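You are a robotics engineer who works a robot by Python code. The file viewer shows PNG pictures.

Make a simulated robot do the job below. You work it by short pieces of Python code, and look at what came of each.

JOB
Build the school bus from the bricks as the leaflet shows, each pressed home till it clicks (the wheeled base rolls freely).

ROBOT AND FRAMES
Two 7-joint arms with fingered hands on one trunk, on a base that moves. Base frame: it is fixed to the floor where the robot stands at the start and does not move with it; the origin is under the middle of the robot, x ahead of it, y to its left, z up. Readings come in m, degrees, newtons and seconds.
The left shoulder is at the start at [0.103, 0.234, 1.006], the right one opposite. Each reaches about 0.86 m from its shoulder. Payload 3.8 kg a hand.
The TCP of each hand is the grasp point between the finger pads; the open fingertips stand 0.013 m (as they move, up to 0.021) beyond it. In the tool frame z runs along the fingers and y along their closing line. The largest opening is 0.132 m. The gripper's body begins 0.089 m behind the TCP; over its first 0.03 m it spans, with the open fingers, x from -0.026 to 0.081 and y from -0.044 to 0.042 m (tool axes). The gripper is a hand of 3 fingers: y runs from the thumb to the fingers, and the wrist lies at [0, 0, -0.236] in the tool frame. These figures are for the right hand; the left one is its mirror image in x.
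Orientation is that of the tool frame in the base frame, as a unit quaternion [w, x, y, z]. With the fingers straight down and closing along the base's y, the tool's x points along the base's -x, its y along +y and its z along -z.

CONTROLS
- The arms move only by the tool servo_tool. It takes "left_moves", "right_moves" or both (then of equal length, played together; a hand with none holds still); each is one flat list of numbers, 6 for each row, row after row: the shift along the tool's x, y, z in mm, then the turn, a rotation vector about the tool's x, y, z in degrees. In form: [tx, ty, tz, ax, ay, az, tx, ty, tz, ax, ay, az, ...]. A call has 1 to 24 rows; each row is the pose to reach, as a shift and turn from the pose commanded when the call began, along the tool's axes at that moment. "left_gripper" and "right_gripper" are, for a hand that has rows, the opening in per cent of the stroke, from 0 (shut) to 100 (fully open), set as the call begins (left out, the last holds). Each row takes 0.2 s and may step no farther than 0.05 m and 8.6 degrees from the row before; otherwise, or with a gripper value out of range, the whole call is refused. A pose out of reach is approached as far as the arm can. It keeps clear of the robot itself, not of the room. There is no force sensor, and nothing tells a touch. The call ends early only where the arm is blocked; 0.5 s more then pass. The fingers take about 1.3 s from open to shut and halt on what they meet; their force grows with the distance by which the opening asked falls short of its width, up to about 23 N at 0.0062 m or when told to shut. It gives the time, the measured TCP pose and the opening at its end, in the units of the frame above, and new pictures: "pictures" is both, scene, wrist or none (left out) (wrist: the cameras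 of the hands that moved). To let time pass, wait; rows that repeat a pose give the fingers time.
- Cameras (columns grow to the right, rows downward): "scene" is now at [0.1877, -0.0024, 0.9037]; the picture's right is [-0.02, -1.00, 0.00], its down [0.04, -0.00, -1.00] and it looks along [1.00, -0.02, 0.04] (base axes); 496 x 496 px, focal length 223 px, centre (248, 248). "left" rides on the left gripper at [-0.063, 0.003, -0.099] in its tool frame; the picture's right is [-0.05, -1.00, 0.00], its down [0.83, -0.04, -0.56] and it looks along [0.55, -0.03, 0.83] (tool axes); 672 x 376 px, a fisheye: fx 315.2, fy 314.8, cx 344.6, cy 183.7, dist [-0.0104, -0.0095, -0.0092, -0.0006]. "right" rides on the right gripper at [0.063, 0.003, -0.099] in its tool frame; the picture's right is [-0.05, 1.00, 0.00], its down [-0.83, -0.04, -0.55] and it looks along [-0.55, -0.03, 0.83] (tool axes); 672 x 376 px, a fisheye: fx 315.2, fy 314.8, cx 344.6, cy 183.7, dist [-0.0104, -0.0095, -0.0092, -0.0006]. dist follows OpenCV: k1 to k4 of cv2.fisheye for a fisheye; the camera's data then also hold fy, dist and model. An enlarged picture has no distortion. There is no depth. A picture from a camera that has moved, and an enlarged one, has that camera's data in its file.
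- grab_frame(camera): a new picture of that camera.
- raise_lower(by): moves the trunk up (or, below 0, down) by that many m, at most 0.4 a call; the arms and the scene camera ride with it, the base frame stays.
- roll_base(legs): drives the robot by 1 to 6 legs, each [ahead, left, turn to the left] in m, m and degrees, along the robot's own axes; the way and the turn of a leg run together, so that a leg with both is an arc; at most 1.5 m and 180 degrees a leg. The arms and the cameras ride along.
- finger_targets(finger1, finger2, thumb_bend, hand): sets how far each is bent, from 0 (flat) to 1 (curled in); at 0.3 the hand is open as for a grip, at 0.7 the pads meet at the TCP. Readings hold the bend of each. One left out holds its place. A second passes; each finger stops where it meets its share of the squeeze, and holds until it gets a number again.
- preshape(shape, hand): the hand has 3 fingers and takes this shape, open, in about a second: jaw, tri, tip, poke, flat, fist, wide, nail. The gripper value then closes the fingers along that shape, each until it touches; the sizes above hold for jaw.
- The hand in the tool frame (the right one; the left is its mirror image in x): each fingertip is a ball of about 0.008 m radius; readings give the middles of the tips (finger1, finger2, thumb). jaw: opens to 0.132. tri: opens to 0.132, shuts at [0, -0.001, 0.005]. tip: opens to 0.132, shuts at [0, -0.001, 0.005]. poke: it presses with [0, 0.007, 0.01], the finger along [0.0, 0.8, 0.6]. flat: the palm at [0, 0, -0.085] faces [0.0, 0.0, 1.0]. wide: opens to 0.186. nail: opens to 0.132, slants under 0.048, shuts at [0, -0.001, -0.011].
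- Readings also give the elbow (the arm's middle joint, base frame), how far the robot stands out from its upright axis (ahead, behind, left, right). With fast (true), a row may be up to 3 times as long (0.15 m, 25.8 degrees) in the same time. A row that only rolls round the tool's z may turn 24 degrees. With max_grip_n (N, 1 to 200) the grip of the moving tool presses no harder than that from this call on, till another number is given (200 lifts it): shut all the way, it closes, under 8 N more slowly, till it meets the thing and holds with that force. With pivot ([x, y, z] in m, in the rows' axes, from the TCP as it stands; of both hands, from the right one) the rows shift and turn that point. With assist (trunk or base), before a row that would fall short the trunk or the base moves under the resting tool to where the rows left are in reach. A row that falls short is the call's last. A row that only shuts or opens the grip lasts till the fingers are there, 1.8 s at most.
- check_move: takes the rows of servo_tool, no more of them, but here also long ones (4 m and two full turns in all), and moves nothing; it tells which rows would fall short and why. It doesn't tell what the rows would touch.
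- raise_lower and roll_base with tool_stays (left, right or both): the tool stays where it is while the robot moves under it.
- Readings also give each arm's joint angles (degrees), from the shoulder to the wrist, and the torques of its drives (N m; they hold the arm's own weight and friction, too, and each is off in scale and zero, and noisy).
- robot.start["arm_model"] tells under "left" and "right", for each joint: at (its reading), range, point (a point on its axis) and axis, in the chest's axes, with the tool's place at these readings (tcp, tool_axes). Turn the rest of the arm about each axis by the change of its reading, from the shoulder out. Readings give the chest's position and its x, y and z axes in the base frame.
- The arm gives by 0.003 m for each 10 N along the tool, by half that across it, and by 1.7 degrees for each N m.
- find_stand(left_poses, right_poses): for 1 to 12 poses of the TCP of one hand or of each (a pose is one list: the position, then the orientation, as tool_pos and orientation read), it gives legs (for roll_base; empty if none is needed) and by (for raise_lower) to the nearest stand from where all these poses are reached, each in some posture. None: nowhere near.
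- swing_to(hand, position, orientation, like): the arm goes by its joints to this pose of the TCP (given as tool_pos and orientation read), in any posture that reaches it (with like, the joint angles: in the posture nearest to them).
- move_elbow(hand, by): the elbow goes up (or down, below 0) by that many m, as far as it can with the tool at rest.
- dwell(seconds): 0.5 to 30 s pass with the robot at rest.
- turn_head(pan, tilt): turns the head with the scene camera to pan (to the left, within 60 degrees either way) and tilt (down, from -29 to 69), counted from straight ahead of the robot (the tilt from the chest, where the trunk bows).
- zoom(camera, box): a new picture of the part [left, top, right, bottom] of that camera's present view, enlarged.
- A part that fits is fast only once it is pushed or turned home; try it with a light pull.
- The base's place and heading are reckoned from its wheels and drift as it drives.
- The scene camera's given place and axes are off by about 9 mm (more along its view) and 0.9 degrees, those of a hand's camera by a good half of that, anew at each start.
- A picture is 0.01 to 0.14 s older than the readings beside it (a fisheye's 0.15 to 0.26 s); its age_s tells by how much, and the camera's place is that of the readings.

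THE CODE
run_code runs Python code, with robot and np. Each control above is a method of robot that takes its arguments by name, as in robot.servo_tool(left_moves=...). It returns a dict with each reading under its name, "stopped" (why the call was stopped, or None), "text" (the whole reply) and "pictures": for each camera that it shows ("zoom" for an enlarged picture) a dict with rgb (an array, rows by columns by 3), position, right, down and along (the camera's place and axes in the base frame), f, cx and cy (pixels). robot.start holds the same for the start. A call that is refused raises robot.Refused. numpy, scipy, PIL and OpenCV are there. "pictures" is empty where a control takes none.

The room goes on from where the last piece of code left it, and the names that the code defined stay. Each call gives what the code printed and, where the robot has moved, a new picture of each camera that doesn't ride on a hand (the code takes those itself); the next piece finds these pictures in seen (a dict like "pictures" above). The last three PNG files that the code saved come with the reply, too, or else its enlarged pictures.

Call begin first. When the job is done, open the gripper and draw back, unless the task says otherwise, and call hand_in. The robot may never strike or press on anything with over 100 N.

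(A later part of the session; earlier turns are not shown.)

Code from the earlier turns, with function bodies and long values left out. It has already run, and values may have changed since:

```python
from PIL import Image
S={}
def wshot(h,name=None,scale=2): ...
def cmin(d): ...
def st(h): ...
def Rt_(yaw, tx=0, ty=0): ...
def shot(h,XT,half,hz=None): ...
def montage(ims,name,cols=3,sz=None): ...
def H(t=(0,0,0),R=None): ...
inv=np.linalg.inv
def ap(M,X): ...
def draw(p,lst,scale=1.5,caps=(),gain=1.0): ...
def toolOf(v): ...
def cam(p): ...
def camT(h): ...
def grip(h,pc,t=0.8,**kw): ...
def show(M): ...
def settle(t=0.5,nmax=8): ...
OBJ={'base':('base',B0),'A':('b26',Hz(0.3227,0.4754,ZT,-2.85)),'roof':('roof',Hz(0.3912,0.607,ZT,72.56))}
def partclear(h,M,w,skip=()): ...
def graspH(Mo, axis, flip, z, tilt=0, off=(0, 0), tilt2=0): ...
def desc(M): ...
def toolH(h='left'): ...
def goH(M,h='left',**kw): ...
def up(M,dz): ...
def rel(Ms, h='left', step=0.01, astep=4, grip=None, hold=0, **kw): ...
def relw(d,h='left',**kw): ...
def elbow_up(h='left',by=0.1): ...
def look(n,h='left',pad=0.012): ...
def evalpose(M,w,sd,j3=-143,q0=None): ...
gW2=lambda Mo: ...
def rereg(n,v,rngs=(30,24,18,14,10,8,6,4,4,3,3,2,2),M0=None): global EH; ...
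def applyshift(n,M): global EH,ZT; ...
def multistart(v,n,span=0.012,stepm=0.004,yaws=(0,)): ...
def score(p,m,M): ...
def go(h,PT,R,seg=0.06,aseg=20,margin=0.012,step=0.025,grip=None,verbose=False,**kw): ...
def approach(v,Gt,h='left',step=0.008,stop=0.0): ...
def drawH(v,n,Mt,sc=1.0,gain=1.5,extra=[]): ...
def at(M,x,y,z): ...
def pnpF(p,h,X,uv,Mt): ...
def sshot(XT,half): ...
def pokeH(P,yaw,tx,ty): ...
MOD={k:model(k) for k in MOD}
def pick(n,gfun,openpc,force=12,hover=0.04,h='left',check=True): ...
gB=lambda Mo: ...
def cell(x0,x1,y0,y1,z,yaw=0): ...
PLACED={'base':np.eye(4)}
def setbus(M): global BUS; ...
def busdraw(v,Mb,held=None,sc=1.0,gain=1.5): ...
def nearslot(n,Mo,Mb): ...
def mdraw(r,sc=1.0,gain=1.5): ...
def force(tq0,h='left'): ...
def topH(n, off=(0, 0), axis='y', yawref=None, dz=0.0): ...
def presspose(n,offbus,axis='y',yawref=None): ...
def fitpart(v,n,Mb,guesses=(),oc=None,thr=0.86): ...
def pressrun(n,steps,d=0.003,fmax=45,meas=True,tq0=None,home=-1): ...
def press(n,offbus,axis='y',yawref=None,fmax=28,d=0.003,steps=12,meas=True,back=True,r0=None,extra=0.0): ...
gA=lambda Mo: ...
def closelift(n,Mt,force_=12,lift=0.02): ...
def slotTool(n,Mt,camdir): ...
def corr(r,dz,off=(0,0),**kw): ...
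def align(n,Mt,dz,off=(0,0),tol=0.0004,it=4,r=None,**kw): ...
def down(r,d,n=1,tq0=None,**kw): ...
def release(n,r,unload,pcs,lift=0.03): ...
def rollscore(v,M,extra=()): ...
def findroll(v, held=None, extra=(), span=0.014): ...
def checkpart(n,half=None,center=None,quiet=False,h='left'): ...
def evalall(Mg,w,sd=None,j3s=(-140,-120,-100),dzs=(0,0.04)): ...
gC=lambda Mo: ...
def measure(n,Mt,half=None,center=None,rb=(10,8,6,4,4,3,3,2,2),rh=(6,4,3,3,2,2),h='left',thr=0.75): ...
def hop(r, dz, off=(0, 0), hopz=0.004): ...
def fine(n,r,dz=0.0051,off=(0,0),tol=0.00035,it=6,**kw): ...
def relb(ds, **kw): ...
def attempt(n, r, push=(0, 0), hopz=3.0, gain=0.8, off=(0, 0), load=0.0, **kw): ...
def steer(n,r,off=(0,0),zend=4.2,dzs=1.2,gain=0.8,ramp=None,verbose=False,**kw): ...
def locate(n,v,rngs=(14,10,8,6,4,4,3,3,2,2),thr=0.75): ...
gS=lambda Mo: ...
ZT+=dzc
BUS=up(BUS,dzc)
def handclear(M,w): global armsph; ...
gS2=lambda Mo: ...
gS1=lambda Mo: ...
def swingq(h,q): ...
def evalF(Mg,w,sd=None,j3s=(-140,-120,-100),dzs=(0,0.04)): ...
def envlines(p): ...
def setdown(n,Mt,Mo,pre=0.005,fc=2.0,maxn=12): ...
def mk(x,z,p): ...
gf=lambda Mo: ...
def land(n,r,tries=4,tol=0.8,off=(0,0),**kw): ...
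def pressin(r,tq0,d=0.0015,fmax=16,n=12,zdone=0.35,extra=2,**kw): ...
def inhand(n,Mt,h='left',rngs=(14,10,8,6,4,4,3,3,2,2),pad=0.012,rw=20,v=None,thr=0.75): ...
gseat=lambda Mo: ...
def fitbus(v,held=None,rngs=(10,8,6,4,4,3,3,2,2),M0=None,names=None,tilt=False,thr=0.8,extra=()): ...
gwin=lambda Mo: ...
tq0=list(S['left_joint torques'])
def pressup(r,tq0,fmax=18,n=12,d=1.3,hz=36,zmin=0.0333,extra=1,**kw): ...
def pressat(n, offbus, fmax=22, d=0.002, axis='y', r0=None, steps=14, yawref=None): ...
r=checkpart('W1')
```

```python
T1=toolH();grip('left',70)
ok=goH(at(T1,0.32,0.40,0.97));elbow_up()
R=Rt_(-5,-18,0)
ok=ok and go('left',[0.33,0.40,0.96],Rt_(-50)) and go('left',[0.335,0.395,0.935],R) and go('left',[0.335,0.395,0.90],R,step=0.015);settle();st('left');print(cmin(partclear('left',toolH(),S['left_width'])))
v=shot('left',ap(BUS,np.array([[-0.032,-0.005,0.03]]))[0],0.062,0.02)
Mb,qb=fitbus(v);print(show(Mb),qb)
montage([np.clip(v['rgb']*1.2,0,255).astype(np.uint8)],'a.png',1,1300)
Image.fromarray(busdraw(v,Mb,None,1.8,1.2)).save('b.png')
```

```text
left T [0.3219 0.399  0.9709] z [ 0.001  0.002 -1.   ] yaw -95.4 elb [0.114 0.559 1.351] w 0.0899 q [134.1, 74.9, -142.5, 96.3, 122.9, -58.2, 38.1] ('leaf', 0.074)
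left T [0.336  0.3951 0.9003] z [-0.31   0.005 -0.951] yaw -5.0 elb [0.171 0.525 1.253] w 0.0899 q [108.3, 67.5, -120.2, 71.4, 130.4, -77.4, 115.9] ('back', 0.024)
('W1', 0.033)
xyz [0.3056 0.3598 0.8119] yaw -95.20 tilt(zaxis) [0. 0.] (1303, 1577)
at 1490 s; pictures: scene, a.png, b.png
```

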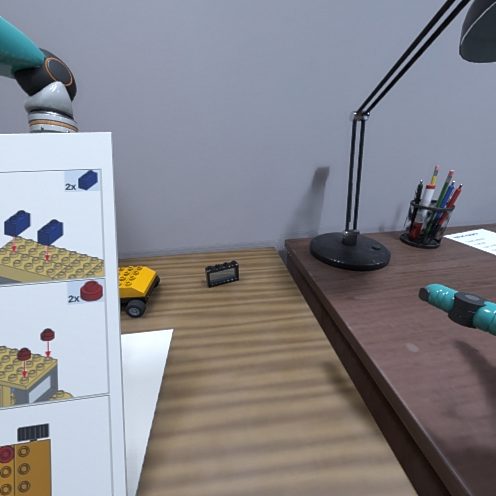

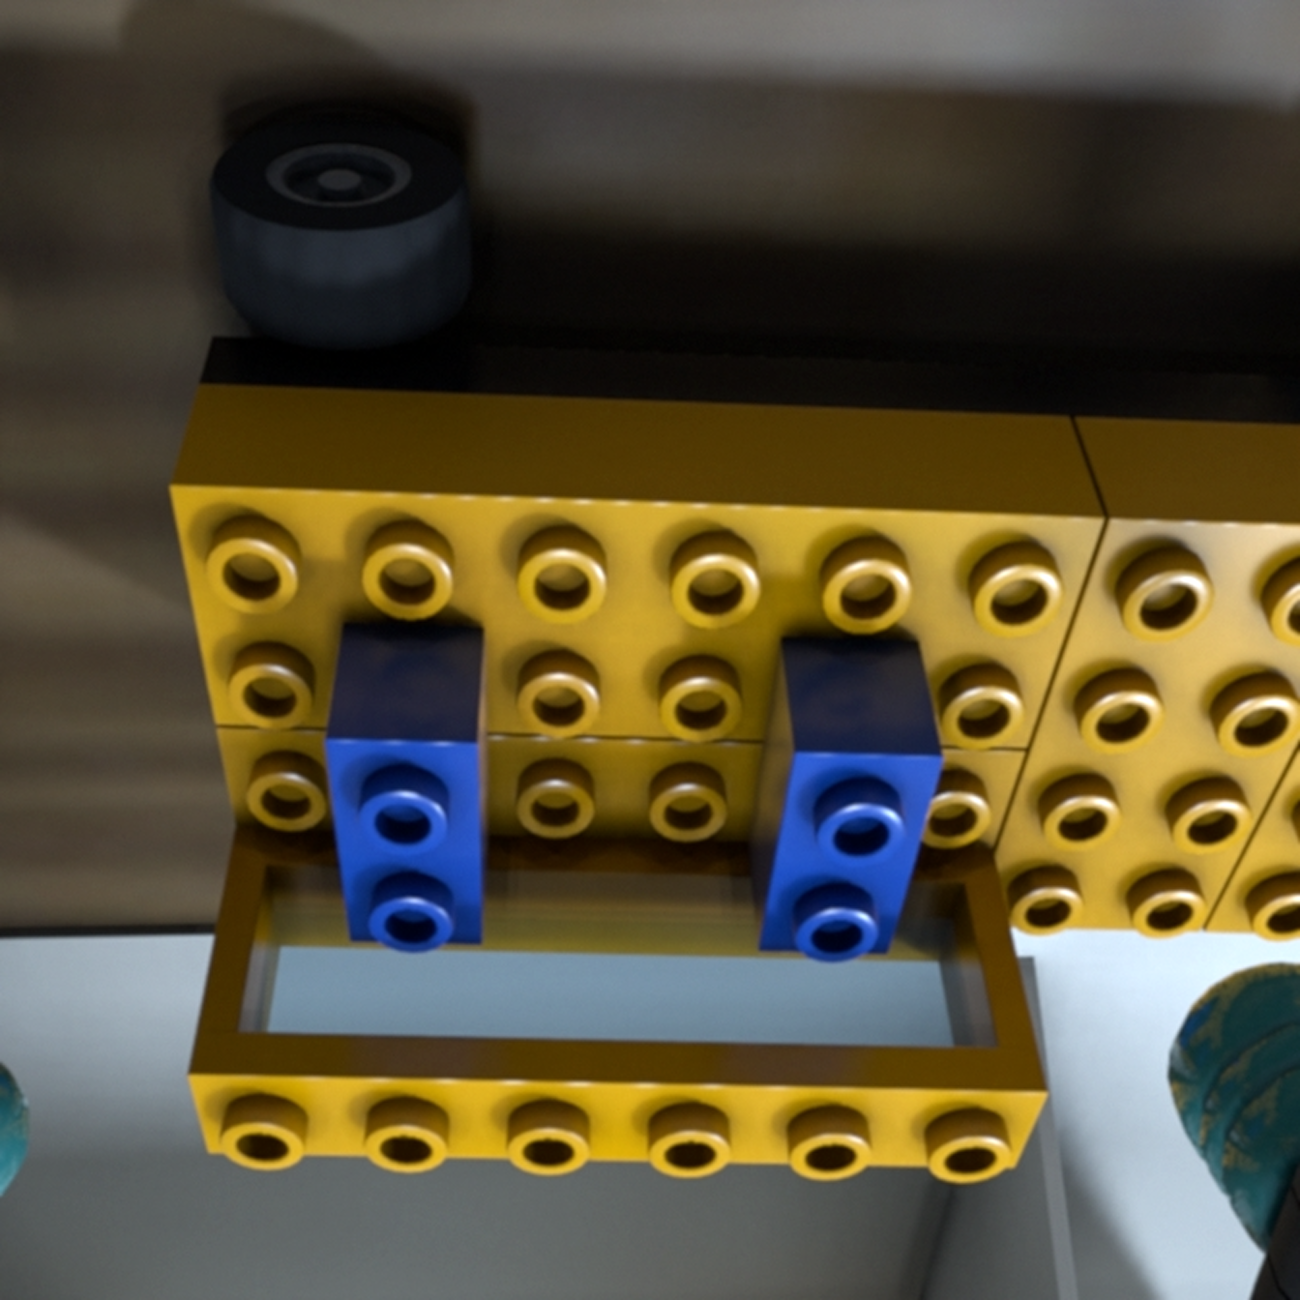

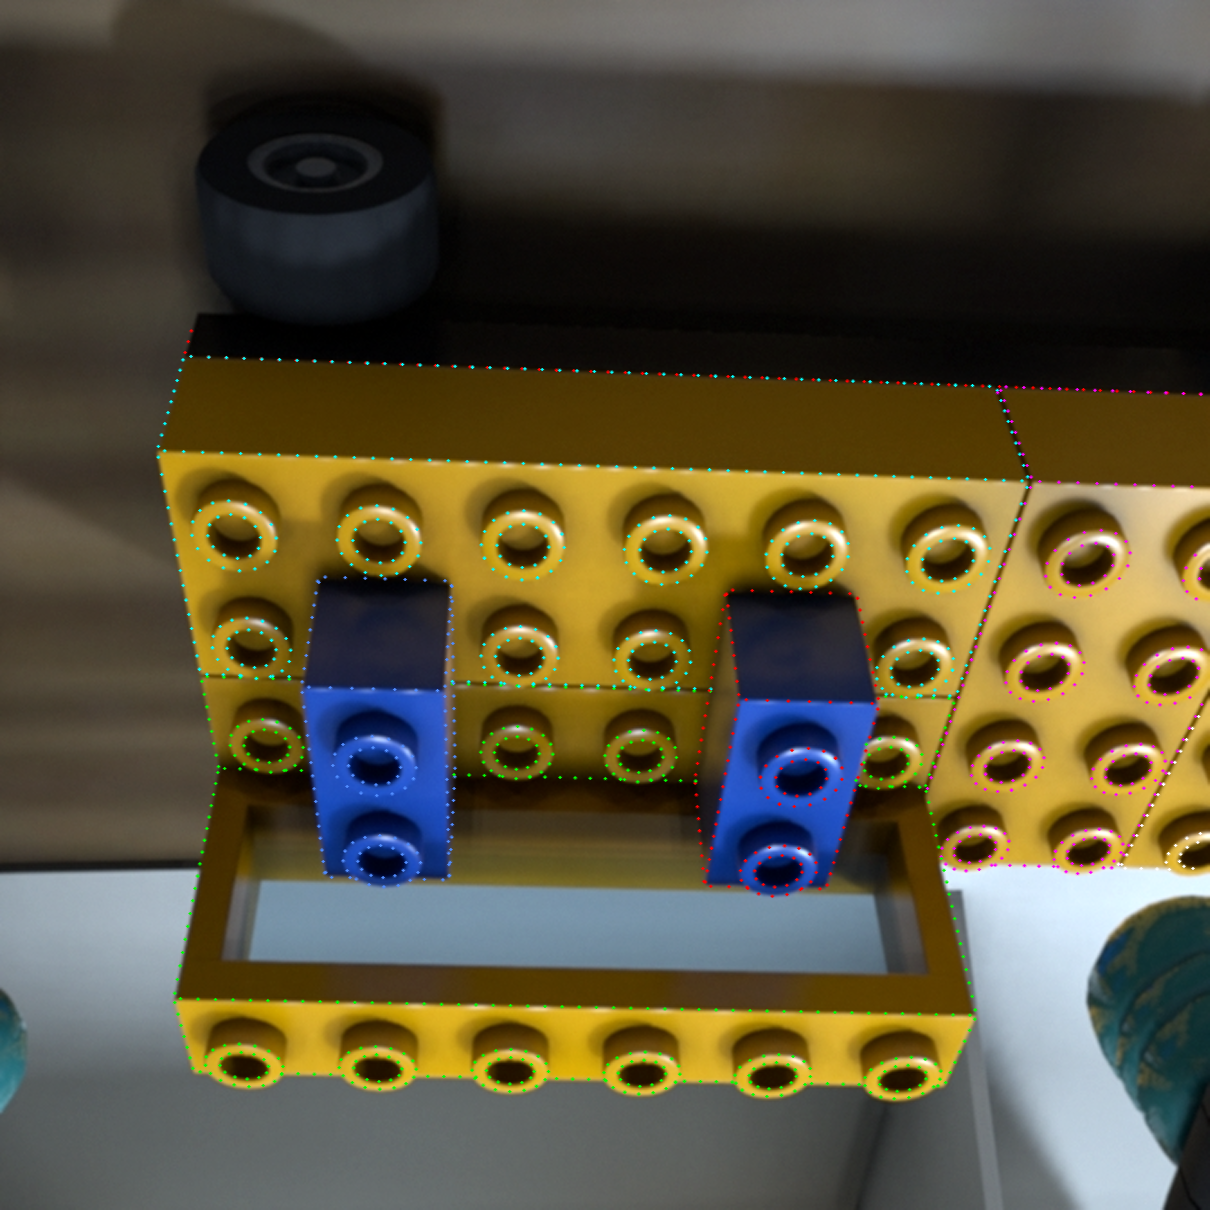

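```python
Mk=Mb.copy();Mk[2,3]=BUS[2,3];setbus(Mk)
ok=go('left',[0.33,0.40,0.96],R) and go('left',[0.33,0.42,0.96],Rt_(-50)) and go('left',[0.35,0.52,0.94],Rt_(-90,0,10));elbow_up()
vr=look('roof',pad=0.02);M=locate('roof',vr);OBJ['roof']=('roof',H([0,0,ZT-M[2,3]])@M)
vr=look('W2',pad=0.02);M=locate('W2',vr);OBJ['W2']=('win6',H([0,0,ZT-M[2,3]])@M)
Mo=OBJ['W2'][1]
for t in(12,16,20,24):
    Gq=graspH(Mo,'x',1,0.030,t);print(t,desc(Gq),{k:round(float(x),3) for k,x in handclear(Gq,0.11).items() if x<0.04},cmin(partclear('left',Gq,0.11,['W2'])))
    for sd in[None,(-0.235,0.225,-24),(-0.225,0.24,-27)]:
        print('    ',sd,evalF(Gq,0.11,sd=sd,j3s=(-145,-130,-115)))
p=wshot('left');Image.fromarray(envlines(p)).save('a.png')
```

```text
left T [0.3507 0.5201 0.9387] z [ 0.002  0.176 -0.984] yaw -90.0 elb [0.116 0.593 1.319] w 0.0899 q [130.4, 81.5, -144.6, 89.0, 113.0, -63.4, 35.6] ('back', 0.063)
roof xyz [0.3903 0.612  0.7844] yaw 72.77 tilt(zaxis) [0. 0.] shift mm [-1.  -1.3  4.3] [(1036, 1113)]
W2 xyz [0.3942 0.7313 0.7803] yaw 0.28 tilt(zaxis) [0. 0.] shift mm [-0.2 -3.8  0.2] [(173, 346)]
12 p [0.3942 0.7303 0.815 ] z [-0.    0.21 -0.98] cam side [ 0.   -0.98 -0.21] {'back': 0.021, 'left': 0.011} ('roof', 0.053)
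     None [(-145, (0.011, 'left'), [93, 75, -145, 46, 145, -52, -9]), (-130, (0.011, 'left'), [88, 78, -130, 46, 132, -55, -5]), (-115, (0.011, 'left'), [81, 80, -115, 46, 121, -59, -1])]
     (-0.235, 0.225, -24) [(-145, (0.011, 'left'), [96, 84, -145, 57, 136, -48, -3]), (-130, (0.011, 'left'), [89, 87, -130, 58, 125, -51, 1]), (-115, (0.011, 'left'), [81, 89, -115, 58, 117, -55, 4])]
     (-0.225, 0.24, -27) [(-145, (0.011, 'left'), [99, 91, -145, 66, 128, -46, 3]), (-130, (0.011, 'left'), [90, 94, -130, 67, 119, -49, 7]), (-115, (0.011, 'left'), [80, 96, -115, 67, 113, -53, 9])]
16 p [0.3942 0.7299 0.8149] z [-0.    0.28 -0.96] cam side [ 0.   -0.96 -0.28] {'back': 0.021, 'left': 0.02} ('roof', 0.053)
     None [(-145, (0.02, 'left'), [94, 74, -145, 49, 137, -50, -2]), (-130, (0.02, 'left'), [89, 78, -130, 49, 124, -54, 2]), (-115, (0.02, 'left'), [82, 80, -115, 50, 114, -58, 5])]
     (-0.235, 0.225, -24) [(-145, (0.02, 'left'), [97, 83, -145, 60, 128, -47, 4]), (-130, (0.02, 'left'), [90, 87, -130, 60, 118, -51, 8]), (-115, (0.02, 'left'), [82, 89, -115, 61, 110, -55, 10])]
     (-0.225, 0.24, -27) [(-145, (0.02, 'left'), [100, 90, -145, 68, 120, -46, 11]), (-130, (0.02, 'left'), [91, 93, -130, 69, 112, -50, 14]), (-115, (0.02, 'left'), [81, 95, -115, 69, 106, -53, 15])]
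20 p [0.3942 0.7296 0.8148] z [-0.    0.34 -0.94] cam side [ 0.   -0.94 -0.34] {'back': 0.021, 'left': 0.021} ('roof', 0.052)
     None [(-145, (0.021, 'back'), [95, 74, -145, 52, 129, -50, 5]), (-130, (0.021, 'back'), [90, 77, -130, 52, 117, -54, 8]), (-115, (0.021, 'back'), [83, 80, -115, 52, 107, -58, 11])]
     (-0.235, 0.225, -24) [(-145, (0.021, 'back'), [98, 83, -145, 62, 120, -47, 11]), (-130, (0.021, 'back'), [91, 86, -130, 63, 111, -52, 14]), (-115, (0.021, 'back'), [82, 88, -115, 63, 103, -56, 16])]
     (-0.225, 0.24, -27) [(-145, (0.021, 'back'), [100, 89, -145, 70, 113, -47, 18]), (-130, (0.021, 'back'), [92, 93, -130, 71, 105, -51, 20]), (-115, (0.021, 'back'), [81, 95, -115, 71, 100, -55, 21])]
24 p [0.3942 0.7293 0.8147] z [-0.    0.41 -0.91] cam side [ 0.   -0.91 -0.41] {'back': 0.021, 'left': 0.022} ('roof', 0.052)
     None [(-145, (0.021, 'back'), [96, 73, -145, 54, 123, -50, 11]), (-130, (0.021, 'back'), [90, 77, -130, 54, 111, -55, 14]), (-115, (0.021, 'back'), [84, 79, -115, 55, 101, -59, 16])]
     (-0.235, 0.225, -24) [(-145, (0.021, 'back'), [99, 82, -145, 64, 114, -48, 18]), (-130, (0.021, 'back'), [91, 85, -130, 65, 104, -53, 21]), (-115, (0.021, 'back'), [83, 88, -115, 65, 97, -57, 22])]
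     (-0.225, 0.24, -27) [(-145, (0.021, 'back'), [101, 88, -145, 72, 106, -48, 25]), (-130, (0.021, 'back'), [92, 92, -130, 72, 99, -53, 26]), (-115, (0.021, 'back'), [82, 94, -115, 73, 94, -57, 27])]
at 1499 s; pictures: scene, a.png
```

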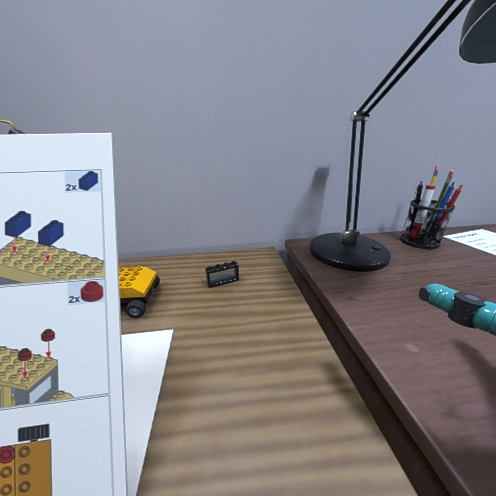

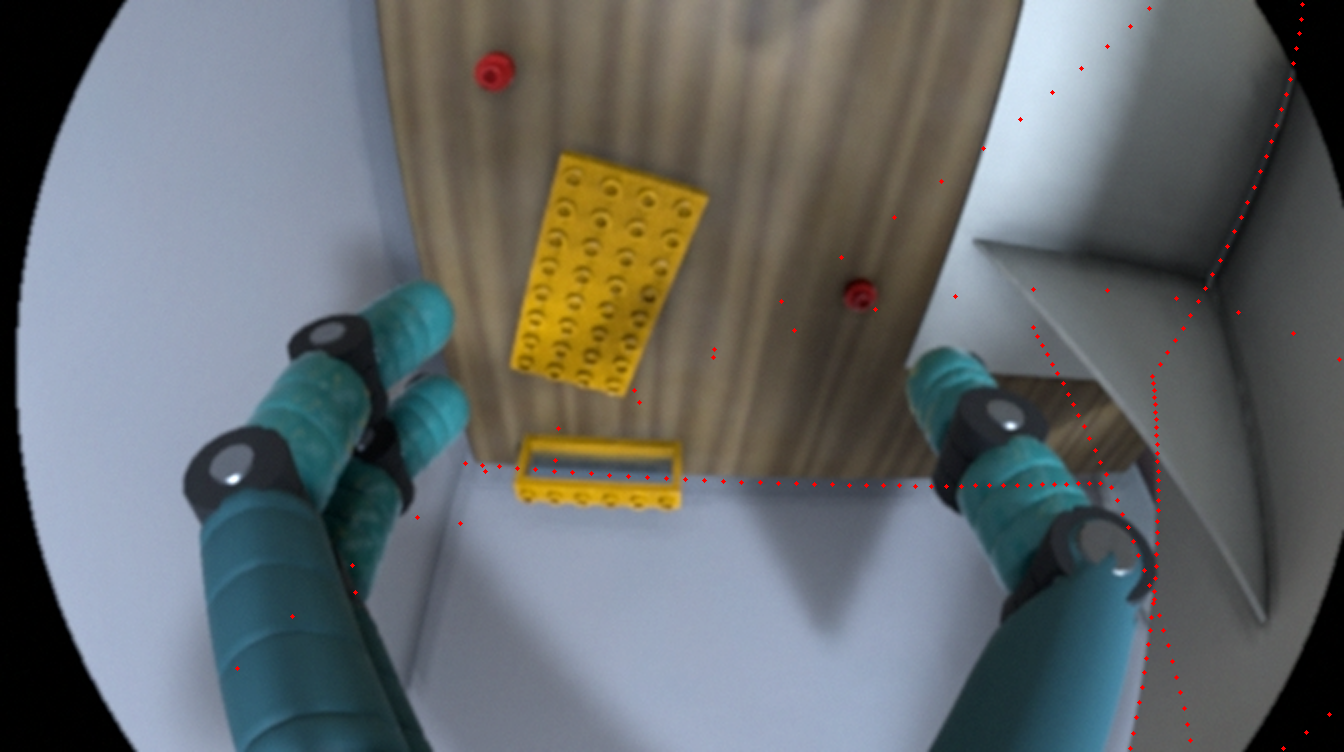

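```python
gW2=lambda Mo:graspH(Mo,'x',1,0.028,16)
Mo=OBJ['W2'][1].copy();Mo[1,3]=0.7345;OBJ['W2']=('win6',Mo);Gq=gW2(Mo)
grip('left',82,max_grip_n=10);print(S['left_width'])
ok=goH(at(Gq,0.385,0.64,0.90),seg=0.04) and goH(at(Gq,0.392,0.715,0.865),seg=0.03,step=0.012);settle();st('left')
v=look('W2');M=multistart(v,'W2',0.006);OBJ['W2']=('win6',H([0,0,ZT-M[2,3]])@M)
Image.fromarray(draw(v,[(MOD['win6'],inv(cam(v))@M)],1.5,gain=1.2)).save('a.png')
p=wshot('left');Image.fromarray(envlines(p)).save('b.png')
```

```text
0.106
left T [0.3916 0.7151 0.8677] z [ 0.002  0.274 -0.962] yaw -90.0 elb [0.123 0.625 1.224] w 0.106 q [91.4, 83.3, -120.6, 56.3, 111.7, -61.6, 7.8] ('back', 0.024)
W2 xyz [0.3926 0.7338 0.7811] yaw -0.55 tilt(zaxis) [0. 0.] [(290, 348)]
at 1509 s; pictures: scene, a.png, b.png
```

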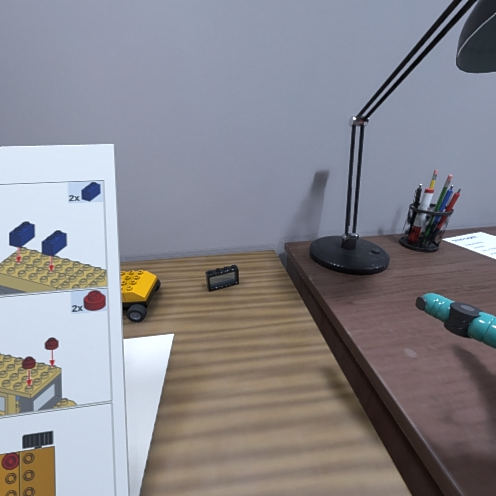

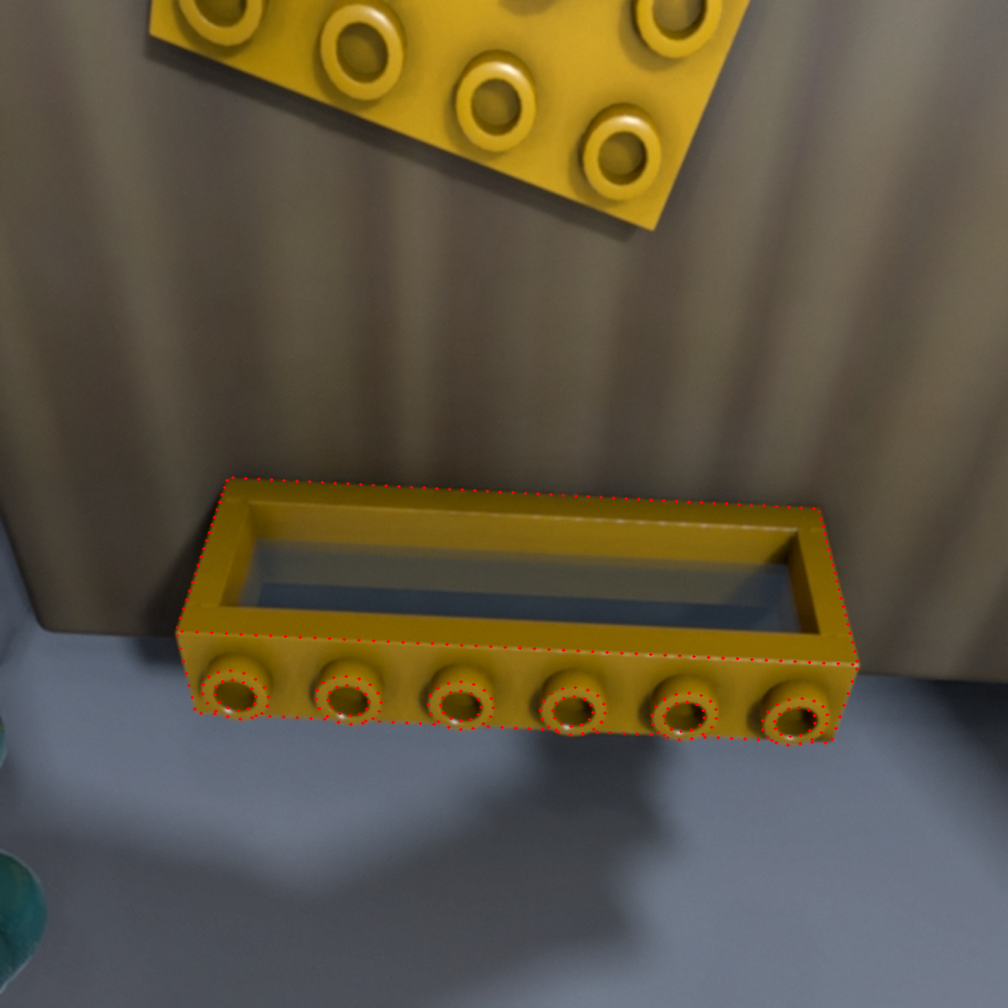

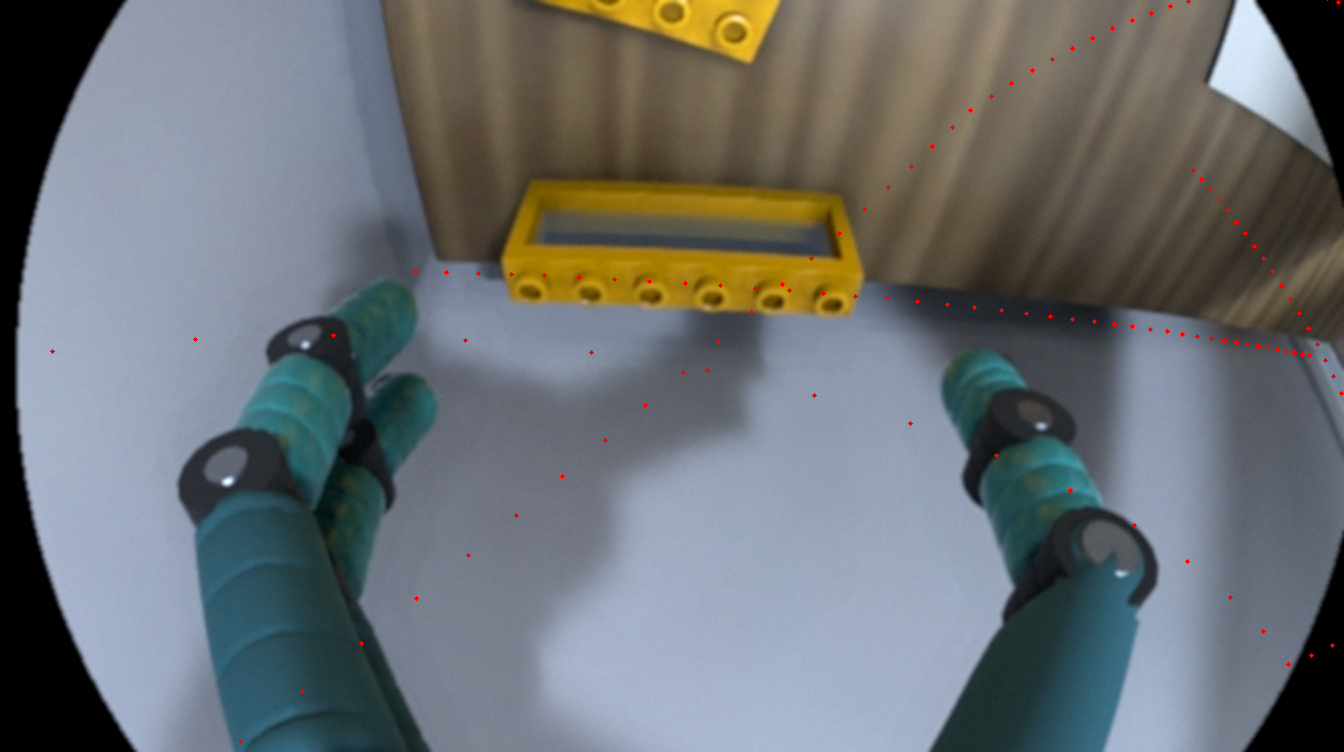

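```python
Gq=gW2(OBJ['W2'][1]);ok=goH(up(Gq,0.035),seg=0.02,step=0.008);settle();st('left')
if ok:
    Mt,v=pick('W2',gW2,82);print(ap(inv(Mt),np.array(S['left_fingertips'])).round(4).tolist())
    v=shot('left',OBJ['W2'][1][:3,3]+[0,0,0.025],0.075,0.02)
    montage([draw(v,[(MOD['win6'],inv(camT('left'))@Mt)],1.6,gain=1.2)],'a.png')
```

```text
left T [0.3933 0.7301 0.849 ] z [ 0.003  0.274 -0.962] yaw -90.5 elb [0.125 0.619 1.206] w 0.106 q [86.6, 81.4, -118.9, 51.2, 114.5, -60.1, 3.5] ('left', 0.02)
W2 xyz [0.3926 0.7334 0.7805] yaw -0.50 tilt(zaxis) [0. 0.] shift mm [ 0.1 -0.4  0.4] [(283, 347)]
parts ('roof', 0.052)
left T [0.3906 0.7312 0.8119] z [ 0.003  0.274 -0.962] yaw -90.5 elb [0.131 0.614 1.181] w 0.106 q [80.7, 78.2, -117.0, 48.1, 116.2, -56.8, 3.1] ('left', 0.019)
W2 xyz [0.392  0.7334 0.78  ] yaw -0.39 tilt(zaxis) [0. 0.] shift mm [-0.6 -0.  -0.1] [(258, 337)]
err in tool mm [ 0.96  1.12 -0.98] [ 0.05  0.12 -0.11]
W2 xyz [0.3925 0.7341 0.7809] yaw -0.54 tilt(zaxis) [0. 0.] shift mm [-0.1  0.8  0.8] [(266, 336)]
err in tool mm [-0.39 -0.04  0.86]
[[0.0619, -0.0108, 0.0253], [0.0622, 0.0115, 0.0326], [-0.0629, 0.0001, 0.0295]]
at 1516 s; pictures: scene, a.png
```

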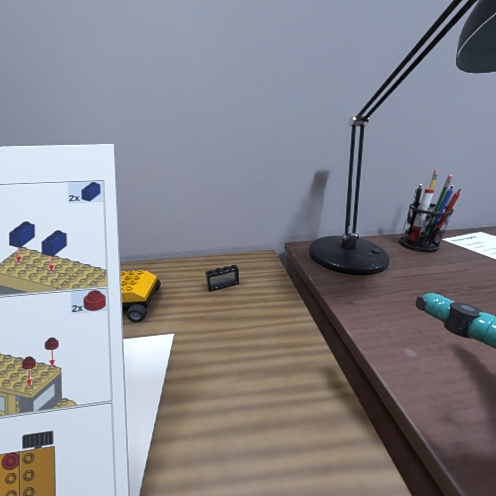

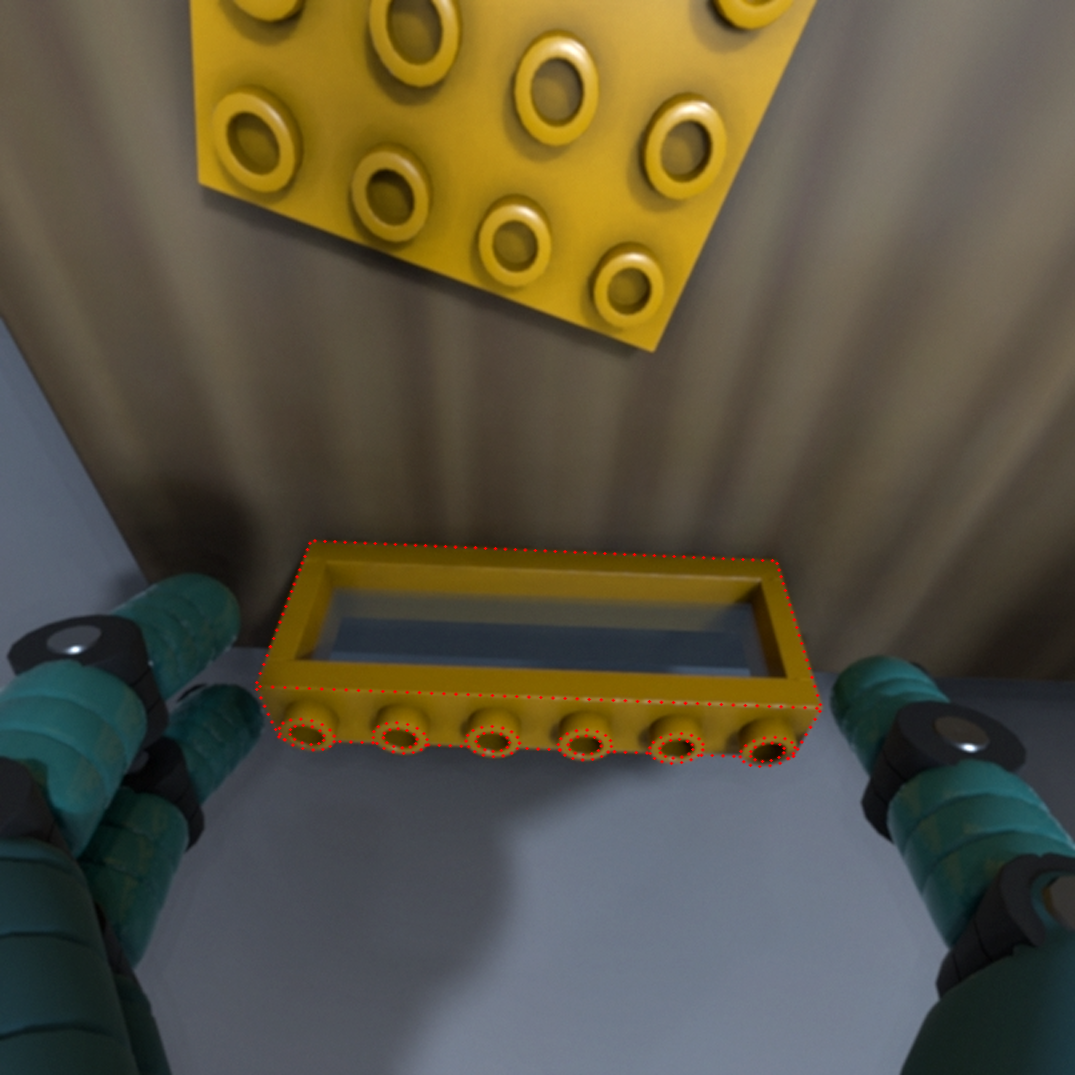

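```python
grip('left',0,max_grip_n=7);print(S['left_width'],S['left_fingertips'])
Mt,vb=inhand('W2',Mt,rw=5);print(ap(inv(Mt),np.array(S['left_fingertips'])).round(4).tolist())
v=shot('left',OBJ['W2'][1][:3,3]+[0,0,0.025],0.075,0.02)
montage([draw(v,[(MOD['win6'],inv(camT('left'))@Mt)],1.6,gain=1.2)],'a.png')
```

```text
0.0875 [[-0.0123, 0.0514, 0.0052], [0.0121, 0.0511, 0.0044], [0.0, -0.0556, 0.0042]]
inhand W2 d mm [-2.16  0.41  0.36] deg [ 1.47 -0.32 -0.35] (264, 303) | world xyz [0.3903 0.7346 0.7813] yaw -0.90 tilt(zaxis) [-0.34 -1.46]
[[0.0538, -0.011, 0.025], [0.0534, 0.0124, 0.032], [-0.0532, -0.0001, 0.0296]]
at 1519 s; pictures: scene, a.png
```

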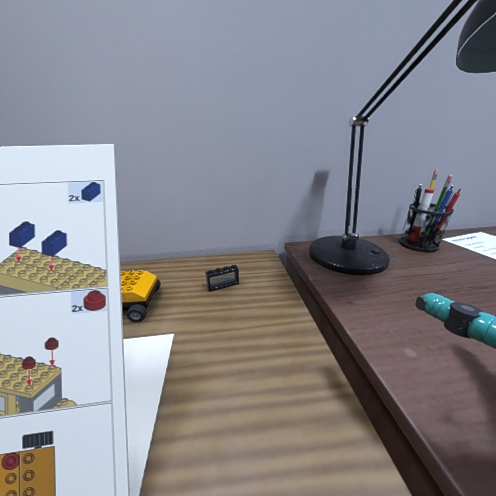

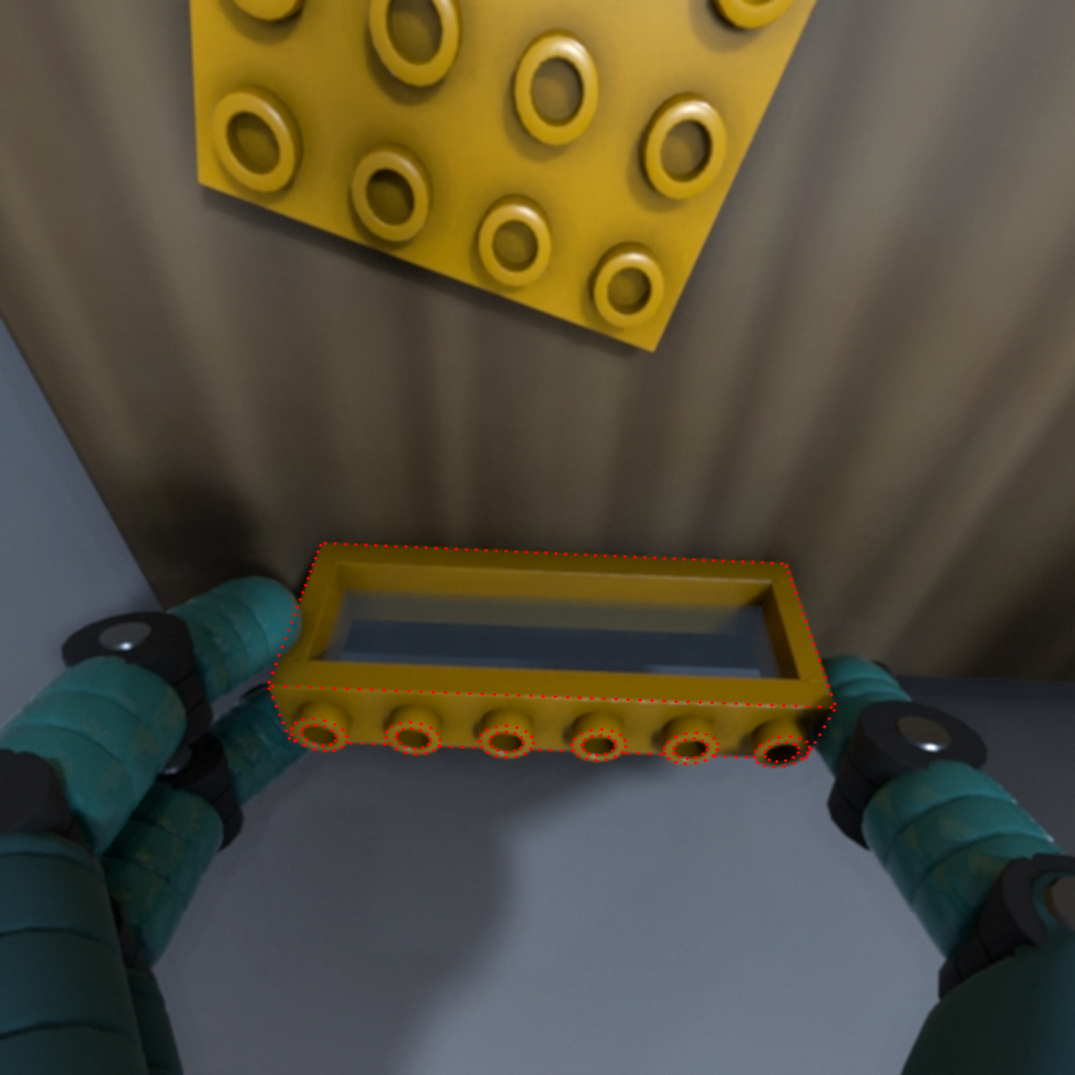

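```python
grip('left',0,max_grip_n=11)
relw([0,-0.002,0.02],step=0.005);settle();Mt,vb=inhand('W2',Mt,rw=5)
T1=toolH();ok=goH(at(T1,0.385,0.70,0.87),seg=0.03,step=0.012) and goH(at(T1,0.36,0.58,0.93),seg=0.05,step=0.02);elbow_up()
Mt,vb=inhand('W2',Mt,rw=5);print(ap(inv(Mt),np.array(S['left_fingertips'])).round(4).tolist())
for cd in([-1,0,0],[1,0,0]):
    Ts=slotTool('W2',Mt,cd);print(desc(Ts),cmin(partclear('left',Ts,0.1,['W2'])),evalF(Ts,0.1))
montage([draw(vb,[(MOD['win6'],inv(camT('left'))@Mt)],1.4,gain=1.2)],'a.png')
```

```text
inhand W2 d mm [ 0.26 -0.09 -0.1 ] deg [ 0.03 -0.08  0.07] (260, 304) | world xyz [0.3903 0.7312 0.7999] yaw -0.86 tilt(zaxis) [-0.43 -1.4 ]
left T [0.3615 0.582  0.9321] z [-0.001  0.279 -0.96 ] yaw -90.5 elb [0.113 0.593 1.311] w 0.0869 q [127.6, 81.5, -147.4, 83.8, 110.1, -63.5, 30.8] ('back', 0.055)
inhand W2 d mm [-0.12  0.59 -0.19] deg [0.97 0.31 0.47] (234, 304) | world xyz [0.3589 0.5837 0.8986] yaw -0.33 tilt(zaxis) [ 0.18 -2.1 ]
[[0.0535, -0.0115, 0.0257], [0.0532, 0.0119, 0.0323], [-0.0535, 0.0005, 0.0297]]
p [0.3315 0.3875 0.8646] z [ 0.24 -0.02 -0.97] cam side [-0.97  0.09 -0.24] ('C', 0.013) [(-140, (0.043, 'leaf'), [122, 75, -140, 107, 89, -37, -22]), (-120, (0.043, 'leaf'), [108, 81, -120, 108, 83, -48, -23]), (-100, (0.043, 'leaf'), [93, 84, -100, 108, 79, -56, -25])]
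p [0.3333 0.3916 0.8646] z [-0.24  0.02 -0.97] cam side [ 0.97 -0.09 -0.24] ('C', 0.017) [(-140, (0.033, 'back'), [115, 61, -140, 75, 141, -62, 112]), (-120, (0.033, 'back'), [105, 67, -120, 75, 126, -70, 120]), (-100, (0.033, 'back'), [94, 70, -100, 76, 114, -77, 124])]
at 1531 s; pictures: scene, a.png
```

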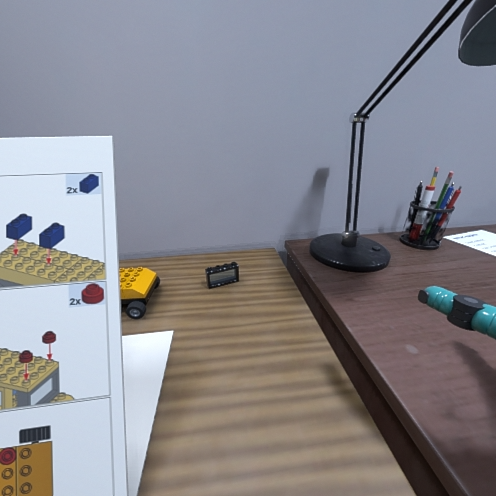

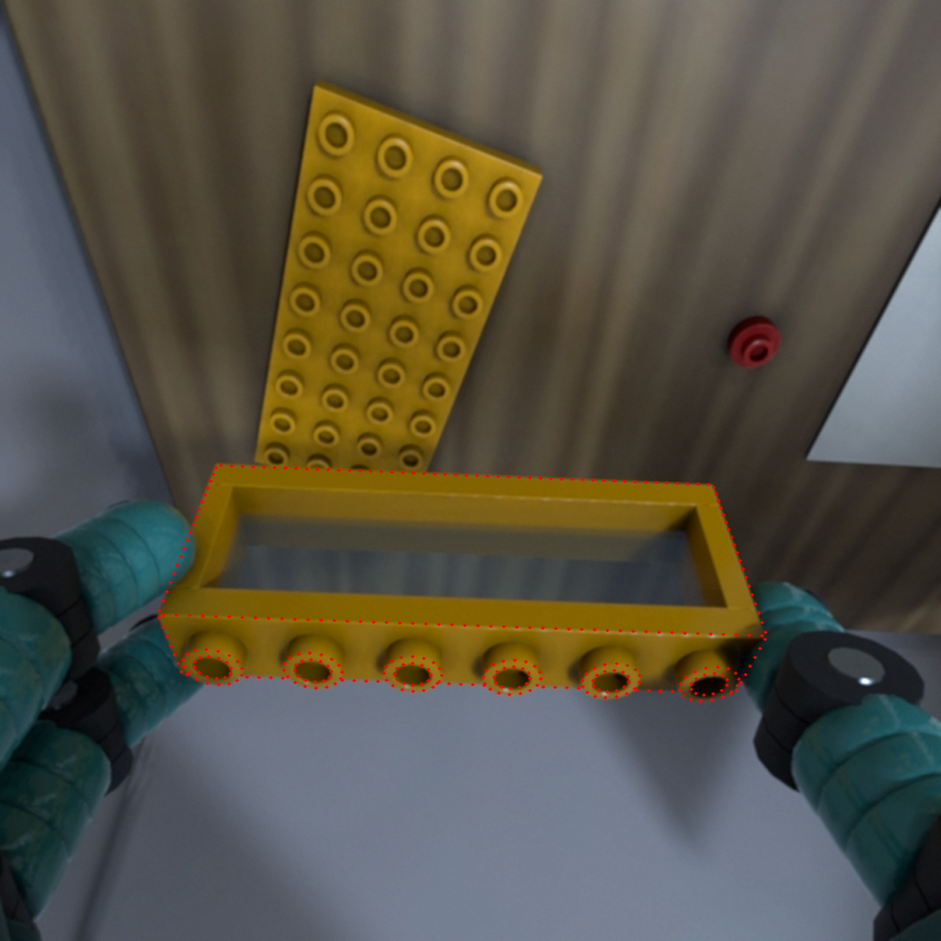

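```python
Ts=slotTool('W2',Mt,[-1,0,0]);Yb=BUS[:3,1]
ok=goH(at(Ts,0.36,0.50,0.955),aseg=15,step=0.02);elbow_up()
ok=ok and goH(H(0.003*Yb)@up(Ts,0.07),step=0.02) and goH(H(0.003*Yb)@up(Ts,0.038),step=0.01);settle();st('left')
r=measure('W2',Mt)
r=align('W2',r['Mt'],0.030,off=(0,0.002),tol=0.0008,it=2,r=r)
Image.fromarray(mdraw(r,1.7,1.1)).save('a.png')
```

```text
left T [0.3606 0.5015 0.9544] z [ 0.241 -0.021 -0.97 ] yaw 174.9 elb [0.07  0.651 1.304] w 0.0868 q [131.5, 94.5, -138.9, 100.0, 101.1, -52.5, -53.1] ('left', 0.063)
left T [0.3342 0.3875 0.901 ] z [ 0.239 -0.022 -0.971] yaw 174.4 elb [0.123 0.594 1.289] w 0.0868 q [122.1, 83.0, -128.9, 109.4, 89.6, -48.6, -27.4] ('leaf', 0.048)
W2 err mm [ 0.22  5.4  35.58] deg [ 0.09 -0.08 -0.54] | slip mm [ 0.3  0.7 -0.3] deg [ 0.2 -0.1 -0.4] (208, 305) | bus [0.304  0.3613 0.8123] -95.29 (1174, 1416)
W2 err mm [ 0.38  1.85 29.72] deg [ 0.33 -0.23 -0.06] | slip mm [ 0.1 -0.   0. ] deg [ 0.2 -0.   0. ] (208, 306) | bus [0.3049 0.3615 0.8129] -95.21 (1156, 1392)
at 1546 s; pictures: scene, a.png
```

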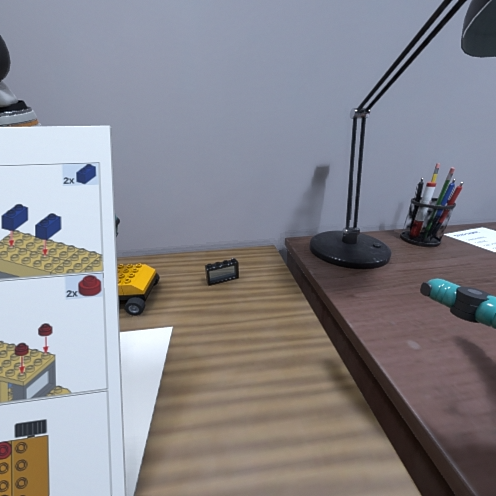

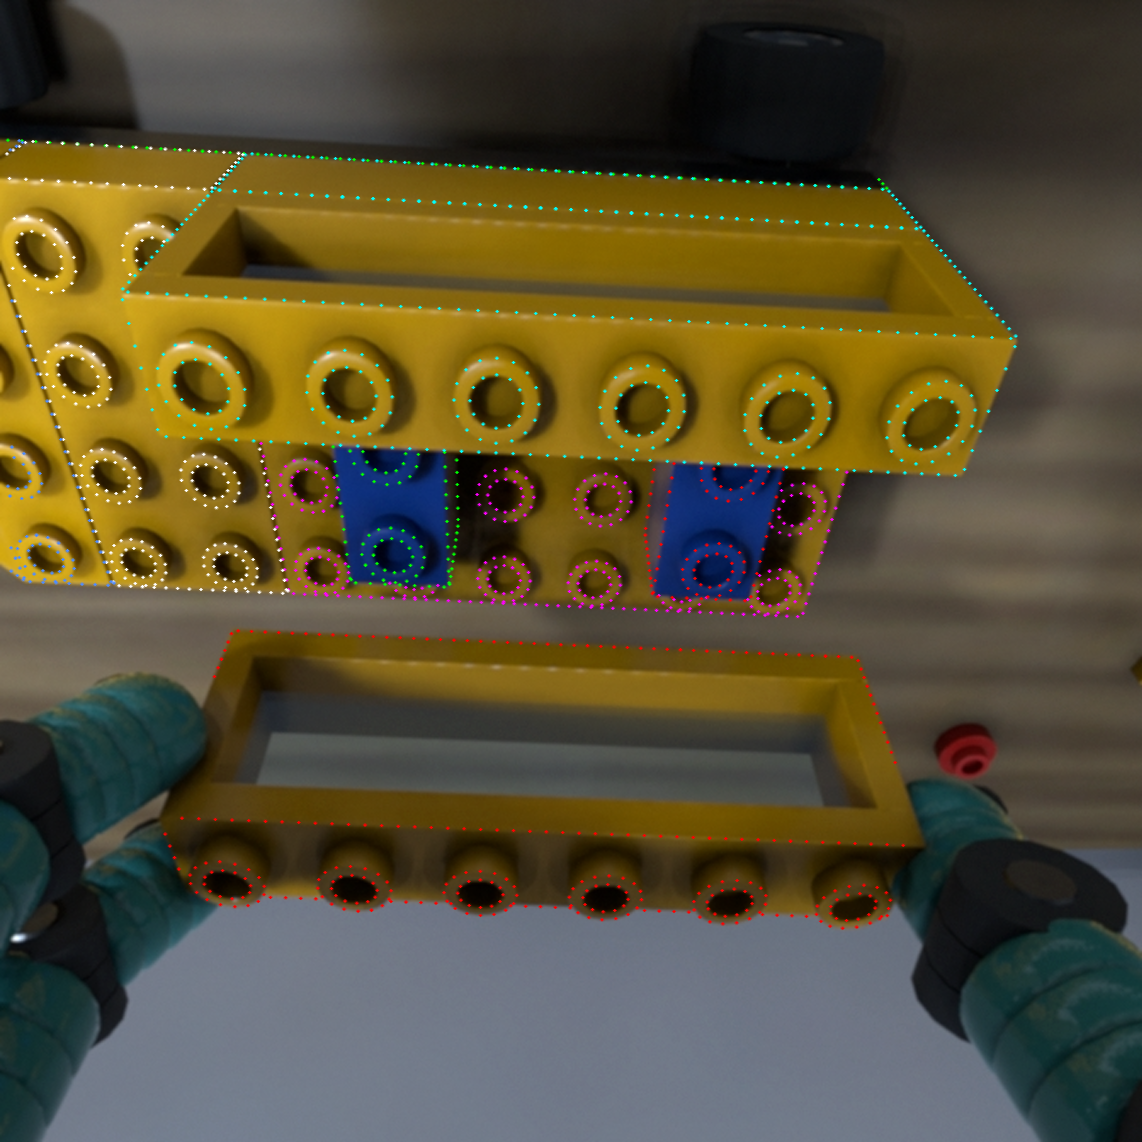

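```python
grip('left',0,max_grip_n=15)
kw=dict(thr=0.6)
relb([[-0.3,0.2,-6]],step=0.003);settle();r=measure('W2',r['Mt'],**kw)
e=r['e']*1000;relb([[-e[0],2.0-e[1],-2],[-e[0],2.0-e[1],-(e[2]-14)]],step=0.003);settle();r=measure('W2',r['Mt'],**kw);tq0=list(S['left_joint torques'])
if np.degrees(np.abs(r['e'][3:])).max()>0.55: corr(r,0.013,(0,0.0018),step=0.003);r=measure('W2',r['Mt'],**kw)
r,ok=land('W2',r,ramp=(0,1.3),**kw);print(ok)
if ok: r=down(r,0.001,3,tq0,**kw)
Image.fromarray(mdraw(r,1.7,1.3)).save('a.png')
```

```text
W2 err mm [ 0.77  0.58 24.53] deg [-0.23 -0.26 -0.09] | slip mm [ 0.3 -0.2  0.1] deg [-0.6 -0.  -0. ] (213, 304) | bus [0.3043 0.3613 0.8126] -95.24 (1163, 1360)
W2 err mm [-0.34  3.44 14.28] deg [-1.03 -0.45 -0.38] | slip mm [ 0.1 -0.4 -0. ] deg [-0.8 -0.2 -0.3] (216, 303) | bus [0.3041 0.3606 0.8122] -95.22 (950, 1192)
W2 err mm [-0.03  1.72 12.65] deg [ 0.03 -0.04  0.09] | slip mm [-0.  -0.1 -0. ] deg [ 0. -0. -0.] (209, 287) | bus [0.3048 0.3614 0.8119] -95.23 (886, 1109)
(-0.0 1.7 12.7) (0.9 0.6 10.2) (-0.4 0.8 8.6) (-0.4 0.9 7.6) (-0.4 0.8 6.7) (0.4 0.2 5.2) (0.4 0.2 4.0)
W2 err mm [0.37 0.19 4.02] deg [ 2.11 -0.05 -0.26] | slip mm [0.  0.2 0. ] deg [0.3 0.  0.1] (209, 287) | bus [0.3038 0.3609 0.8133] -94.87 (682, 874)
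True
W2 err mm [0.18 0.37 3.48] deg [ 2.57 -0.09 -0.33] | slip mm [0.  0.1 0.1] deg [ 0.4 -0.  -0.1] (214, 287) | bus [0.3046 0.3601 0.8125] -94.84 (679, 863)
   F 2.6 w 0.0858
W2 err mm [0.19 0.35 3.42] deg [ 2.67 -0.13 -0.38] | slip mm [ 0.  -0.   0.2] deg [ 0.1 -0.  -0. ] (214, 286) | bus [0.3046 0.3601 0.8125] -94.84 (672, 854)
   F 3.8 w 0.0858
W2 err mm [0.18 0.39 3.18] deg [ 2.54 -0.14 -0.33] | slip mm [-0.  -0.   0.1] deg [-0.1  0.   0.1] (212, 287) | bus [0.3041 0.3607 0.8123] -94.85 (669, 855)
   F 5.5 w 0.0858
at 1567 s; pictures: scene, a.png
```

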